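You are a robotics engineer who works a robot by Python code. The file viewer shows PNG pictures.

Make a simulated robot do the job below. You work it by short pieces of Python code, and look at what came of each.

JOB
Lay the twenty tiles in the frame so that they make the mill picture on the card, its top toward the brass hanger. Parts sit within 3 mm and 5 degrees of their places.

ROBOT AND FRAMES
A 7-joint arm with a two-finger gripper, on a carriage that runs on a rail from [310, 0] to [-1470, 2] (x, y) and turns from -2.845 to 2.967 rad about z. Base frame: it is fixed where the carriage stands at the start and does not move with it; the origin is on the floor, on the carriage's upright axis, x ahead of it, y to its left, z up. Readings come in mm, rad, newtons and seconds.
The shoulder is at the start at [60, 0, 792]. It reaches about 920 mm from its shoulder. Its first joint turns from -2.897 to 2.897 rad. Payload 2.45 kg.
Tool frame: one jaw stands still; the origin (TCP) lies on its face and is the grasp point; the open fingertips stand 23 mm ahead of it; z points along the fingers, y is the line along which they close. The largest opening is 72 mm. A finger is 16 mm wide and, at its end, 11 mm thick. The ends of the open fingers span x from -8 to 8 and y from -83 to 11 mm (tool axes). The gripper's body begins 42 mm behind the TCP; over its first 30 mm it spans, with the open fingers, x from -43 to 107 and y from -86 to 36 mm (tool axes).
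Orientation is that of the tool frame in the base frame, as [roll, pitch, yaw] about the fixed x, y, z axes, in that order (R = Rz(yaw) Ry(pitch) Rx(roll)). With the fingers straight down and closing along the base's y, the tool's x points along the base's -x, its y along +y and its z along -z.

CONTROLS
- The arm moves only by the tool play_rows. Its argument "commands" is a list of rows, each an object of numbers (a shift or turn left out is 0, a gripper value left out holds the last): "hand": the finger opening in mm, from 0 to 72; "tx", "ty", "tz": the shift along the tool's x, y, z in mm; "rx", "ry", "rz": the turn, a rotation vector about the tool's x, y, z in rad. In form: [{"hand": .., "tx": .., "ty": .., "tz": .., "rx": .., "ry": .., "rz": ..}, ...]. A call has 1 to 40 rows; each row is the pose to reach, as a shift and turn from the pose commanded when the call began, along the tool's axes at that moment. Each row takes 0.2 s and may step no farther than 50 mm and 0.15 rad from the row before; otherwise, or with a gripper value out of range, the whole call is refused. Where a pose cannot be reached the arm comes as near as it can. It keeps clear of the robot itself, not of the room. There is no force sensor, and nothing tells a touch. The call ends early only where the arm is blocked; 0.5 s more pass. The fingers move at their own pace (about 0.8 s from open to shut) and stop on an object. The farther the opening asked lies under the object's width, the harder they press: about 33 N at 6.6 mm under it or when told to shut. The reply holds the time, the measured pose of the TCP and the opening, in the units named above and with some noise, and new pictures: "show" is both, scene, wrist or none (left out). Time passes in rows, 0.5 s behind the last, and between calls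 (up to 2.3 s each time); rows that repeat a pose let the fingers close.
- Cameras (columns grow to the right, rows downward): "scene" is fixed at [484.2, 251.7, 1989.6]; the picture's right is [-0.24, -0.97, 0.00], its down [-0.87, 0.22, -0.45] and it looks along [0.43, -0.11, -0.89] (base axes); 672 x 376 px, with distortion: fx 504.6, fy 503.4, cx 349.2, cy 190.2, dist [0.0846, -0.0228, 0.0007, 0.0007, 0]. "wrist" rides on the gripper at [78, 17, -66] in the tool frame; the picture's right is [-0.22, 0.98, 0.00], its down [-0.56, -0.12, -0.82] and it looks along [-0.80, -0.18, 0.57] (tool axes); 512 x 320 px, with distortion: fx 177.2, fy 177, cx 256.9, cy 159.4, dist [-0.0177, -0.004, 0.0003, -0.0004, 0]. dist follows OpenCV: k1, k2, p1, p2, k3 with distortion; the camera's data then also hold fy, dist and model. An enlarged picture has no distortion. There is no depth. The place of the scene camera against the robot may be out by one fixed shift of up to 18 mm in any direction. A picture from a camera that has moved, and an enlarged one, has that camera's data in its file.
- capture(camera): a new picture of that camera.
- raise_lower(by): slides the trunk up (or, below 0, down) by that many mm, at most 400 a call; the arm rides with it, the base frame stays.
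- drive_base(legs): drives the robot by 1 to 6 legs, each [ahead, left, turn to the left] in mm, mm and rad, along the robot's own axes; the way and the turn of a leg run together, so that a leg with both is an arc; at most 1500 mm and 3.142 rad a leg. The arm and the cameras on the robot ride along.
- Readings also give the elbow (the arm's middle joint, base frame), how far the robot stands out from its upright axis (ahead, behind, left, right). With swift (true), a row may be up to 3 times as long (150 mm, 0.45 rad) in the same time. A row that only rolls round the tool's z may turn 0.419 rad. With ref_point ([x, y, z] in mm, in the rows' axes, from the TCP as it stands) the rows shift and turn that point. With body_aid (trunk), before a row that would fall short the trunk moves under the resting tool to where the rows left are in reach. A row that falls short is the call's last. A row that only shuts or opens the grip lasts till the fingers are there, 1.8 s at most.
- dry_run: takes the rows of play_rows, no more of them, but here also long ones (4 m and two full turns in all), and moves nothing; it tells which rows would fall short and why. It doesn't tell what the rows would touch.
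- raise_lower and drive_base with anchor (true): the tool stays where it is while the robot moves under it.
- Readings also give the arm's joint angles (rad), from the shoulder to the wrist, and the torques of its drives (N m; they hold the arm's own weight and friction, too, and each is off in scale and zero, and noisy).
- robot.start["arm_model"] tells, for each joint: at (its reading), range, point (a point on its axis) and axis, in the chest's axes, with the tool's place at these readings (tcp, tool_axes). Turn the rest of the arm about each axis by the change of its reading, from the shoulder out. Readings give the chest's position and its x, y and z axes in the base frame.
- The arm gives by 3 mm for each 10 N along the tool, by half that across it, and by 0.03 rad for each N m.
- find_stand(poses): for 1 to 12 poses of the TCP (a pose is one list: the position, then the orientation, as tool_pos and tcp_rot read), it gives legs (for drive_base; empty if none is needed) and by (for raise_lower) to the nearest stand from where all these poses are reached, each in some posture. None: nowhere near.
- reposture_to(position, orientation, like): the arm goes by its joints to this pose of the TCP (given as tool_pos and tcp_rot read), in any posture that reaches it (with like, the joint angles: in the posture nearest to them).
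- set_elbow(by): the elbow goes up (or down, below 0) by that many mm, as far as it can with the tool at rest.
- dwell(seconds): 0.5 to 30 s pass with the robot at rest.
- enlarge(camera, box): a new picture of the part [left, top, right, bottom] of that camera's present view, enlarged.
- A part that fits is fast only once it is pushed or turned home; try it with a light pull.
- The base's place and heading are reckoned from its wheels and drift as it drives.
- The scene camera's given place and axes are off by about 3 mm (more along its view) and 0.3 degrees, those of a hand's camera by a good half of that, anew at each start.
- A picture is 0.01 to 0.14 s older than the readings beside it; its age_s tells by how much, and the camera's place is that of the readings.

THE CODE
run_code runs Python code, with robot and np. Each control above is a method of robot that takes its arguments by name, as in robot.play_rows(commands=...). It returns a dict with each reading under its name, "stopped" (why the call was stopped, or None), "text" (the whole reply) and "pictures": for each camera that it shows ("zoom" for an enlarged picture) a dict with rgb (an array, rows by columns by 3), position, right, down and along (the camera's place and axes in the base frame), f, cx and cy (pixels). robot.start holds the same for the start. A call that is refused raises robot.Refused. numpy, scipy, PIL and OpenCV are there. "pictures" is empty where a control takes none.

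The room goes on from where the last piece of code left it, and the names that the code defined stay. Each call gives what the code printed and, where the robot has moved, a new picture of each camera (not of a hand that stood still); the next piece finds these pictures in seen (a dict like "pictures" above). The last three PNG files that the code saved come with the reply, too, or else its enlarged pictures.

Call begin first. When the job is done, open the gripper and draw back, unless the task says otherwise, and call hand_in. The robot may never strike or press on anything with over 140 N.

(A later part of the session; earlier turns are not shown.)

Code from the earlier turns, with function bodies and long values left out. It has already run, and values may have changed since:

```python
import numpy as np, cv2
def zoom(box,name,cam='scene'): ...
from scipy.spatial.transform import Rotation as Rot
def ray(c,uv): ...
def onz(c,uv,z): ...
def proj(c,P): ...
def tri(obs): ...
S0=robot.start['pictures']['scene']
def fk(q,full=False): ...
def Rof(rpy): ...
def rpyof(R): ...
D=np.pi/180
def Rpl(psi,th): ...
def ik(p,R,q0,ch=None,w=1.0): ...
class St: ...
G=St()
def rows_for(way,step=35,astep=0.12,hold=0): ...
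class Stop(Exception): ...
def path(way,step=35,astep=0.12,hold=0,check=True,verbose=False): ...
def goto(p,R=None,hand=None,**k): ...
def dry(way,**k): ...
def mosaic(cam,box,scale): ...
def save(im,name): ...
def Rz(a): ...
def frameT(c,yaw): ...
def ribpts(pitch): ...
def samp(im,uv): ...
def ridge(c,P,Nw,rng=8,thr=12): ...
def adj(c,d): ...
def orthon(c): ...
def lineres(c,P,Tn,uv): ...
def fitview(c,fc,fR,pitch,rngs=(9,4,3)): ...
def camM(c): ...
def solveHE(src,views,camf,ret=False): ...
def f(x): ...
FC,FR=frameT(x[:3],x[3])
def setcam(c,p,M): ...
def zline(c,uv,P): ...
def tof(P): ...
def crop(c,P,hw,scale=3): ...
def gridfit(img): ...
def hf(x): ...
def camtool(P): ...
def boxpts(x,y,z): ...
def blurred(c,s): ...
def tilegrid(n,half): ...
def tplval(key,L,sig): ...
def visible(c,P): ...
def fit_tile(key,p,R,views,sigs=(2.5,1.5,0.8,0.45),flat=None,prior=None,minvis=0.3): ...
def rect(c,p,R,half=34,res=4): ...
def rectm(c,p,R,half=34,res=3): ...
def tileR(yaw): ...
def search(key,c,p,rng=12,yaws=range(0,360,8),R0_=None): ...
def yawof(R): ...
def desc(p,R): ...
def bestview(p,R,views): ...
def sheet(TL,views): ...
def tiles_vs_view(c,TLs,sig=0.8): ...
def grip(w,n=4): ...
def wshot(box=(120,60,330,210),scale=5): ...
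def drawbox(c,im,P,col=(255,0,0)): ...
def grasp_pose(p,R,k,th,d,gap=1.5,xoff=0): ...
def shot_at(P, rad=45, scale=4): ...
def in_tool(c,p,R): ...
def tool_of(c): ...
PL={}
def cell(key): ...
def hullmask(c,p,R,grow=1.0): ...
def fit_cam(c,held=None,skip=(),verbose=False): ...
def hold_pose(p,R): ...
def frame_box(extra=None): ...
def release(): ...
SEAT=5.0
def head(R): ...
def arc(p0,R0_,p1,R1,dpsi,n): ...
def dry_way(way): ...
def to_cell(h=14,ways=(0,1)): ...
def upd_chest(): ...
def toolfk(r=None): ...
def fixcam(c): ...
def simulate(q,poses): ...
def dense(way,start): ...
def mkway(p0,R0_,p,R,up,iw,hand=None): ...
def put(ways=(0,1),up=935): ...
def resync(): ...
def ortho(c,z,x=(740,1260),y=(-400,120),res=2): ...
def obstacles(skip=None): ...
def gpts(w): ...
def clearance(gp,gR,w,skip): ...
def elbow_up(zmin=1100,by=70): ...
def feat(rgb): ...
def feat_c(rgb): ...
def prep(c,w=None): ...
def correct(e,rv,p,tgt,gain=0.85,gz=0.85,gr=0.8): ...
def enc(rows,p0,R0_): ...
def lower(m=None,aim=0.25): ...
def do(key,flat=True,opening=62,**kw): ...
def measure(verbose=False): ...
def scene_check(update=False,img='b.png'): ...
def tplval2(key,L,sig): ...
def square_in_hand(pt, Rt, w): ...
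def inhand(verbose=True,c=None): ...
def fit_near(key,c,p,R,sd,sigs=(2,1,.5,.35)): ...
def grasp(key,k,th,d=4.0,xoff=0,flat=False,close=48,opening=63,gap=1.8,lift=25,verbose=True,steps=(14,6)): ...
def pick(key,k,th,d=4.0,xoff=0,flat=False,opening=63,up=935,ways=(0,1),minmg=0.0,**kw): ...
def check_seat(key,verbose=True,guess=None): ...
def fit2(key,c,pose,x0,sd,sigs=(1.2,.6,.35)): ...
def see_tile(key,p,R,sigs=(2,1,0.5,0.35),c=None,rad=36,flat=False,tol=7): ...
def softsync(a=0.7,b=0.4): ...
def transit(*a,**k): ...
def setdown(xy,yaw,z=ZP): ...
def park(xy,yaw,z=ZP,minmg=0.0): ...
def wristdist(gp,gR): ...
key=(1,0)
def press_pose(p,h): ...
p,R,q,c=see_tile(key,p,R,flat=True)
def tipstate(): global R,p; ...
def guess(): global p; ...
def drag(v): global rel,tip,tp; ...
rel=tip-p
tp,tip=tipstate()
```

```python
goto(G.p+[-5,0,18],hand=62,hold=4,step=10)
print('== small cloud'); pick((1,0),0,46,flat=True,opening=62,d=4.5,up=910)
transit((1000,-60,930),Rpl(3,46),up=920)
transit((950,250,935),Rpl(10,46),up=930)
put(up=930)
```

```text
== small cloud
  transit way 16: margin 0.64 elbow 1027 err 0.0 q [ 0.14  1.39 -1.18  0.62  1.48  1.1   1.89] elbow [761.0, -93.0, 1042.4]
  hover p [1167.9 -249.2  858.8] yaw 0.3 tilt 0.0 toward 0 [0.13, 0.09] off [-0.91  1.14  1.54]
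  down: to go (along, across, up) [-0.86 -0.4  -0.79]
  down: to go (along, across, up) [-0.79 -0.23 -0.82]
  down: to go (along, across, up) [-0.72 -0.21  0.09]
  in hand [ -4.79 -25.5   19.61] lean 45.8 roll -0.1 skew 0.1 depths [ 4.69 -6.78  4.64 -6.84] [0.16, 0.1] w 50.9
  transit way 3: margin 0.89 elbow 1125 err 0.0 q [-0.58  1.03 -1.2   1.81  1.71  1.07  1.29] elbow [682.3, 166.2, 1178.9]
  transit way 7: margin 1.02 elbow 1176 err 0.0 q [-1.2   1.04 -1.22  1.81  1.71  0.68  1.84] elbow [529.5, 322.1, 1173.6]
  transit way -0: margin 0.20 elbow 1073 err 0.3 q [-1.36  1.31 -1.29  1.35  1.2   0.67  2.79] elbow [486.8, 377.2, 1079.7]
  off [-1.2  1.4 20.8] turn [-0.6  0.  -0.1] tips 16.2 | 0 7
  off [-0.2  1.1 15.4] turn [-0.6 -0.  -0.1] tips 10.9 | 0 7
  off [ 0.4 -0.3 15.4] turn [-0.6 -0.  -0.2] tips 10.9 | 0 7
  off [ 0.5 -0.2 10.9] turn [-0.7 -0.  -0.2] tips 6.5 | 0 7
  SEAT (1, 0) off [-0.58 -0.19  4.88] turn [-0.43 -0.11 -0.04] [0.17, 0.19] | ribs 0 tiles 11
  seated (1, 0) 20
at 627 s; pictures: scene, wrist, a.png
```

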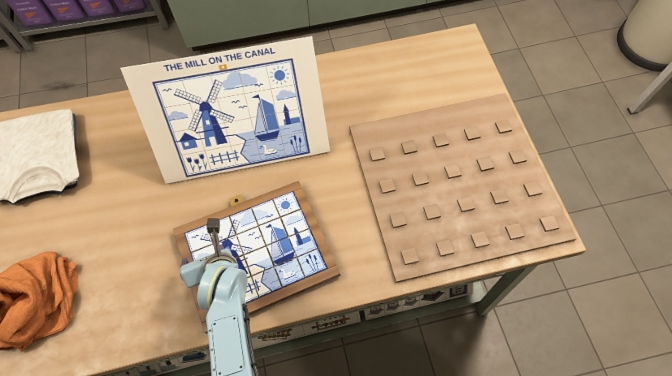

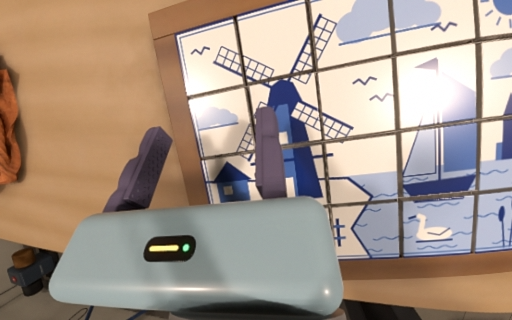

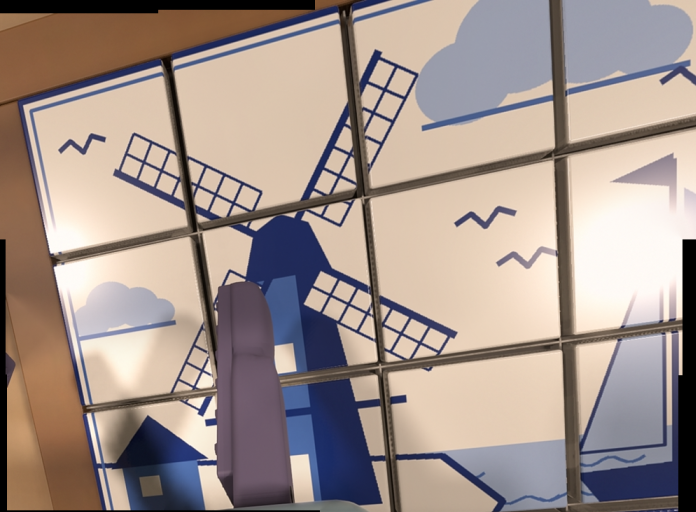

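```python
FIN=[]
for pos,psi,th in [((900,300,1010),15,42),((900,230,990),80,18)]:
    transit(pos,Rpl(psi,th),hand=72,up=980); c=wshot(frame_box(),5); FIN.append(c)
transit((760,-100,1150),Rpl(45,20),up=1100)
o=scene_check(img='b.png')
for k_,(p_,R_,i_) in o.items(): PL[k_]=(p_,R_)
for c in FIN: q=fit_cam(c); print(q['d'][:3],len(q['tiles']))
worst=np.zeros(4)
for key in sorted(PL):
    p_,R_,info=fit_tile(key,*PL[key],[G.sc]+FIN,sigs=(.8,.5)); e=(p_-cell(key))@FR; rv=Rot.from_matrix(FR.T@R_).as_rotvec()/D
    m=np.array([np.hypot(*e[:2]),abs(e[2]-SEAT),abs(rv[2]),np.hypot(*rv[:2])]); worst=np.maximum(worst,m); print(key,e,rv,len(info))
print('worst offset, height, turn, tilt',worst)
S9=robot.capture(camera='scene')['pictures']['scene']; save(np.vstack([S0['rgb'],S9['rgb']]),'a.png'); print(G.r['width'],G.r['tool_pos'])
```

```text
transit way 5: margin 0.23 elbow 1124 err 0.0 q [-1.34  0.84 -1.25  1.78  1.23  0.67  2.17] elbow [472.2, 292.9, 1242.8]
  transit way 65: margin 1.34 elbow 1272 err 0.0 q [-0.8   0.71 -0.79  1.53  0.51  1.33  1.13] elbow [585.0, 186.0, 1270.0]
  transit way -35: margin 1.32 elbow 1319 err 0.0 q [-0.7   0.13 -1.21  1.84  0.09  1.42  1.27] elbow [440.3, 17.6, 1381.5]
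(0, 0) scene [-0.68 -0.2 ] -0.1 wrist [-0.68 -0.2 ] [(0, 0.15)]
(0, 1) scene [-0.44  0.27] 0.0 wrist [-0.44  0.27] [(0, 0.16)]
(0, 2) scene [-0.16 -0.49] 0.1 wrist [-0.16 -0.49] [(0, 0.18)]
(0, 3) scene [-0.22  0.16] 0.1 wrist [-0.3   0.14] [(0, 0.16)]
(0, 4) scene [-0.5   0.52] -0.1 wrist [-0.64  0.47] [(0, 0.12)]
(1, 0) scene [-0.52 -0.22] -0.0 wrist [-0.55 -0.18] [(0, 0.11)]
(1, 1) scene [0.48 0.42] -0.0 wrist [0.48 0.42] [(0, 0.07)]
(1, 2) scene [-0.64 -0.15] 0.0 wrist [-0.64 -0.15] [(0, 0.12)]
(1, 3) scene [-0.42  0.11] -0.1 wrist [-0.42  0.11] [(0, 0.08)]
(1, 4) scene [ 0.09 -0.41] -0.6 wrist [ 0.13 -0.47] [(0, 0.09)]
(2, 0) scene [-0.81  0.09] 0.0 wrist [-0.81  0.09] [(0, 0.06)]
(2, 1) scene [-0.3  -0.21] -0.5 wrist [-0.3  -0.21] [(0, 0.05)]
(2, 2) scene [-0.52 -0.44] -0.5 wrist [-0.52 -0.44] [(0, 0.07)]
(2, 3) scene [0.28 0.42] 0.2 wrist [0.29 0.42] [(0, 0.09)]
(2, 4) scene [-0.51 -0.35] -0.2 wrist [-0.52 -0.36] [(0, 0.07)]
(3, 0) scene [-0.82  0.23] -0.0 wrist [-0.82  0.3 ] [(0, 0.07)]
(3, 1) scene [ 0.13 -0.77] -0.0 wrist [ 0.13 -0.76] [(0, 0.06)]
(3, 2) scene [-0.62 -0.55] -0.2 wrist [-0.61 -0.57] [(0, 0.09)]
(3, 3) scene [-0.22 -0.63] -0.2 wrist [-0.2  -0.65] [(0, 0.13)]
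(3, 4) scene [-0.47 -0.68] -0.0 wrist [-0.47 -0.68] [(0, 0.11)]
[-0.14 -0.47 -0.16] 18
[-0.15  0.81  0.19] 5
(0, 0) [-0.69 -0.21  4.99] [ 0.1  -0.14 -0.11] 2
(0, 1) [-0.41  0.35  4.88] [ 0.08 -0.15 -0.07] 2
(0, 2) [-0.15 -0.56  5.13] [ 0.1  -0.33 -0.05] 2
(0, 3) [-0.22  0.08  5.2 ] [-0.06 -0.21  0.11] 2
(0, 4) [-0.5   0.42  5.24] [-0.03 -0.11 -0.16] 2
(1, 0) [-0.53 -0.23  5.01] [ 0.29 -0.19 -0.06] 2
(1, 1) [0.49 0.32 5.2 ] [ 0.04 -0.17 -0.05] 2
(1, 2) [-0.62 -0.19  5.1 ] [ 0.22 -0.13 -0.07] 2
(1, 3) [-0.41  0.04  5.01] [ 0.51 -0.28 -0.13] 2
(1, 4) [ 0.11 -0.54  5.29] [ 0.    0.12 -0.66] 3
(2, 0) [-0.81  0.09  4.99] [ 0.07 -0.24  0.  ] 2
(2, 1) [-0.31 -0.19  4.98] [ 0.15 -0.21 -0.53] 2
(2, 2) [-0.55 -0.4   5.08] [ 0.82 -0.46 -0.48] 2
(2, 3) [0.28 0.45 5.  ] [ 0.53 -0.12  0.16] 3
(2, 4) [-0.52 -0.3   4.91] [ 0.47 -0.06 -0.25] 3
(3, 0) [-0.83  0.25  4.93] [ 0.16 -0.21 -0.05] 2
(3, 1) [ 0.13 -0.77  5.02] [ 0.25  0.07 -0.02] 2
(3, 2) [-0.62 -0.56  5.02] [ 0.26 -0.08 -0.2 ] 2
(3, 3) [-0.2  -0.63  4.92] [-0.15  0.18 -0.2 ] 2
(3, 4) [-0.47 -0.63  4.82] [ 0.23 -0.01  0.04] 3
worst offset, height, turn, tilt [0.87 0.29 0.66 0.94]
71.6 [759.8, -102.7, 1147.8]
at 638 s; pictures: scene, wrist, b.png, a.png
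```

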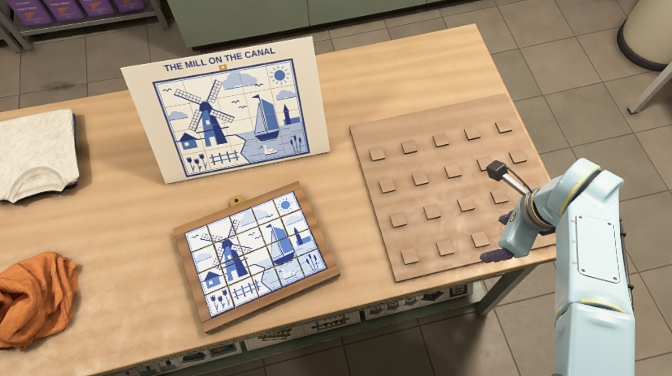

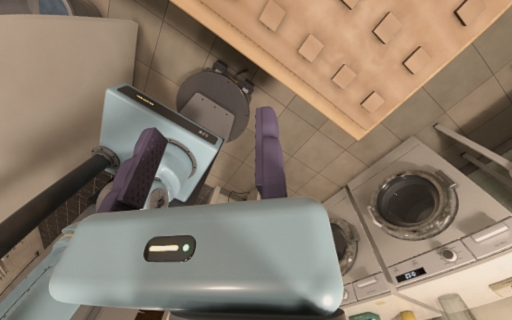

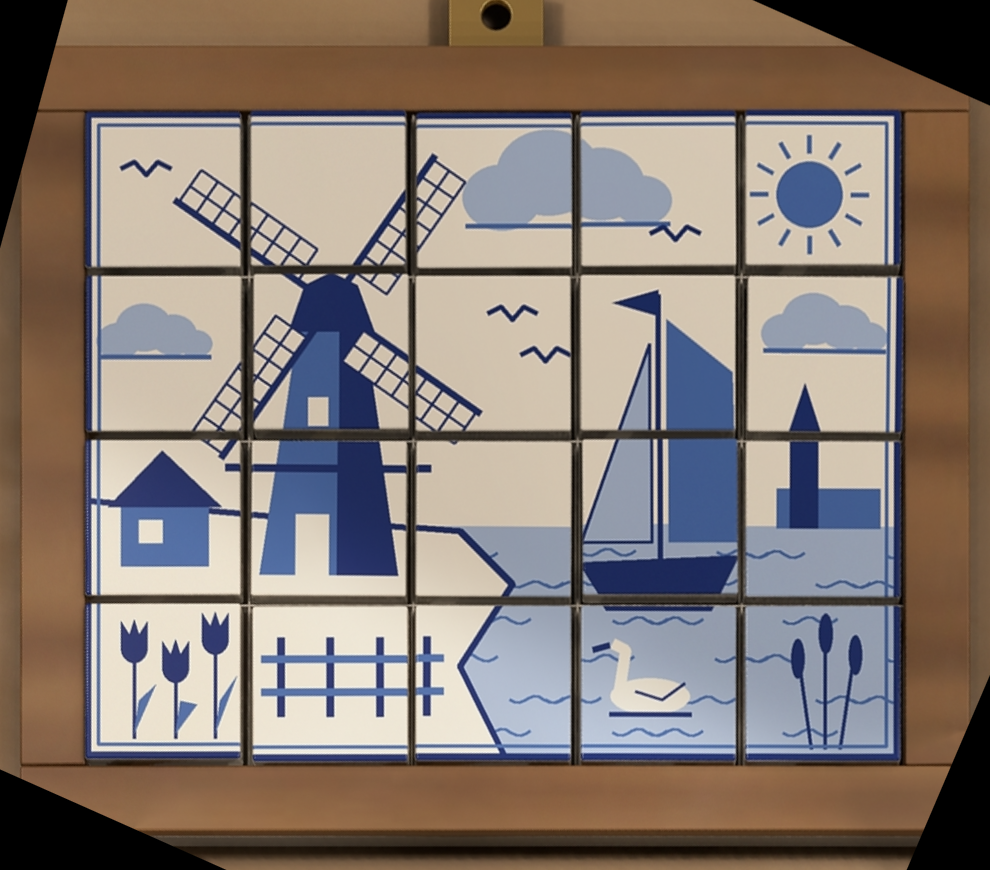

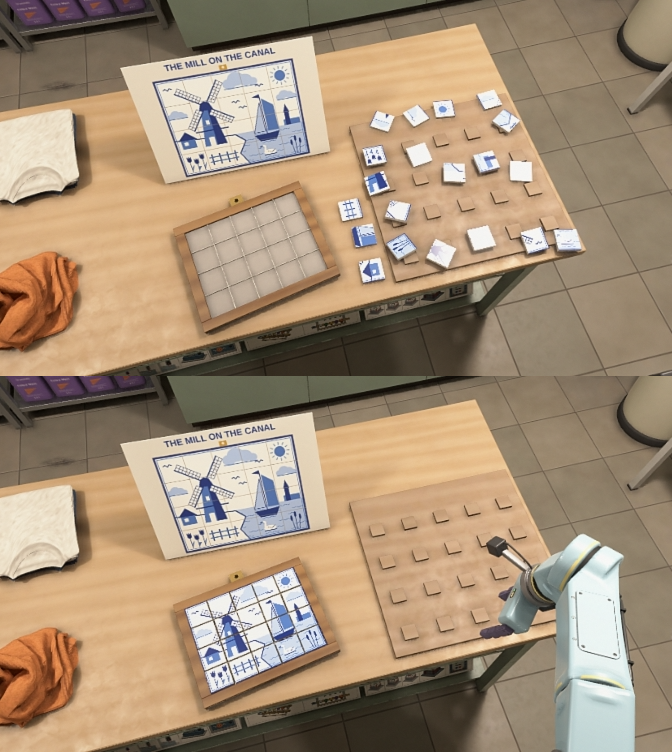

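Request:
hand_in()

```text
Handed in.
```

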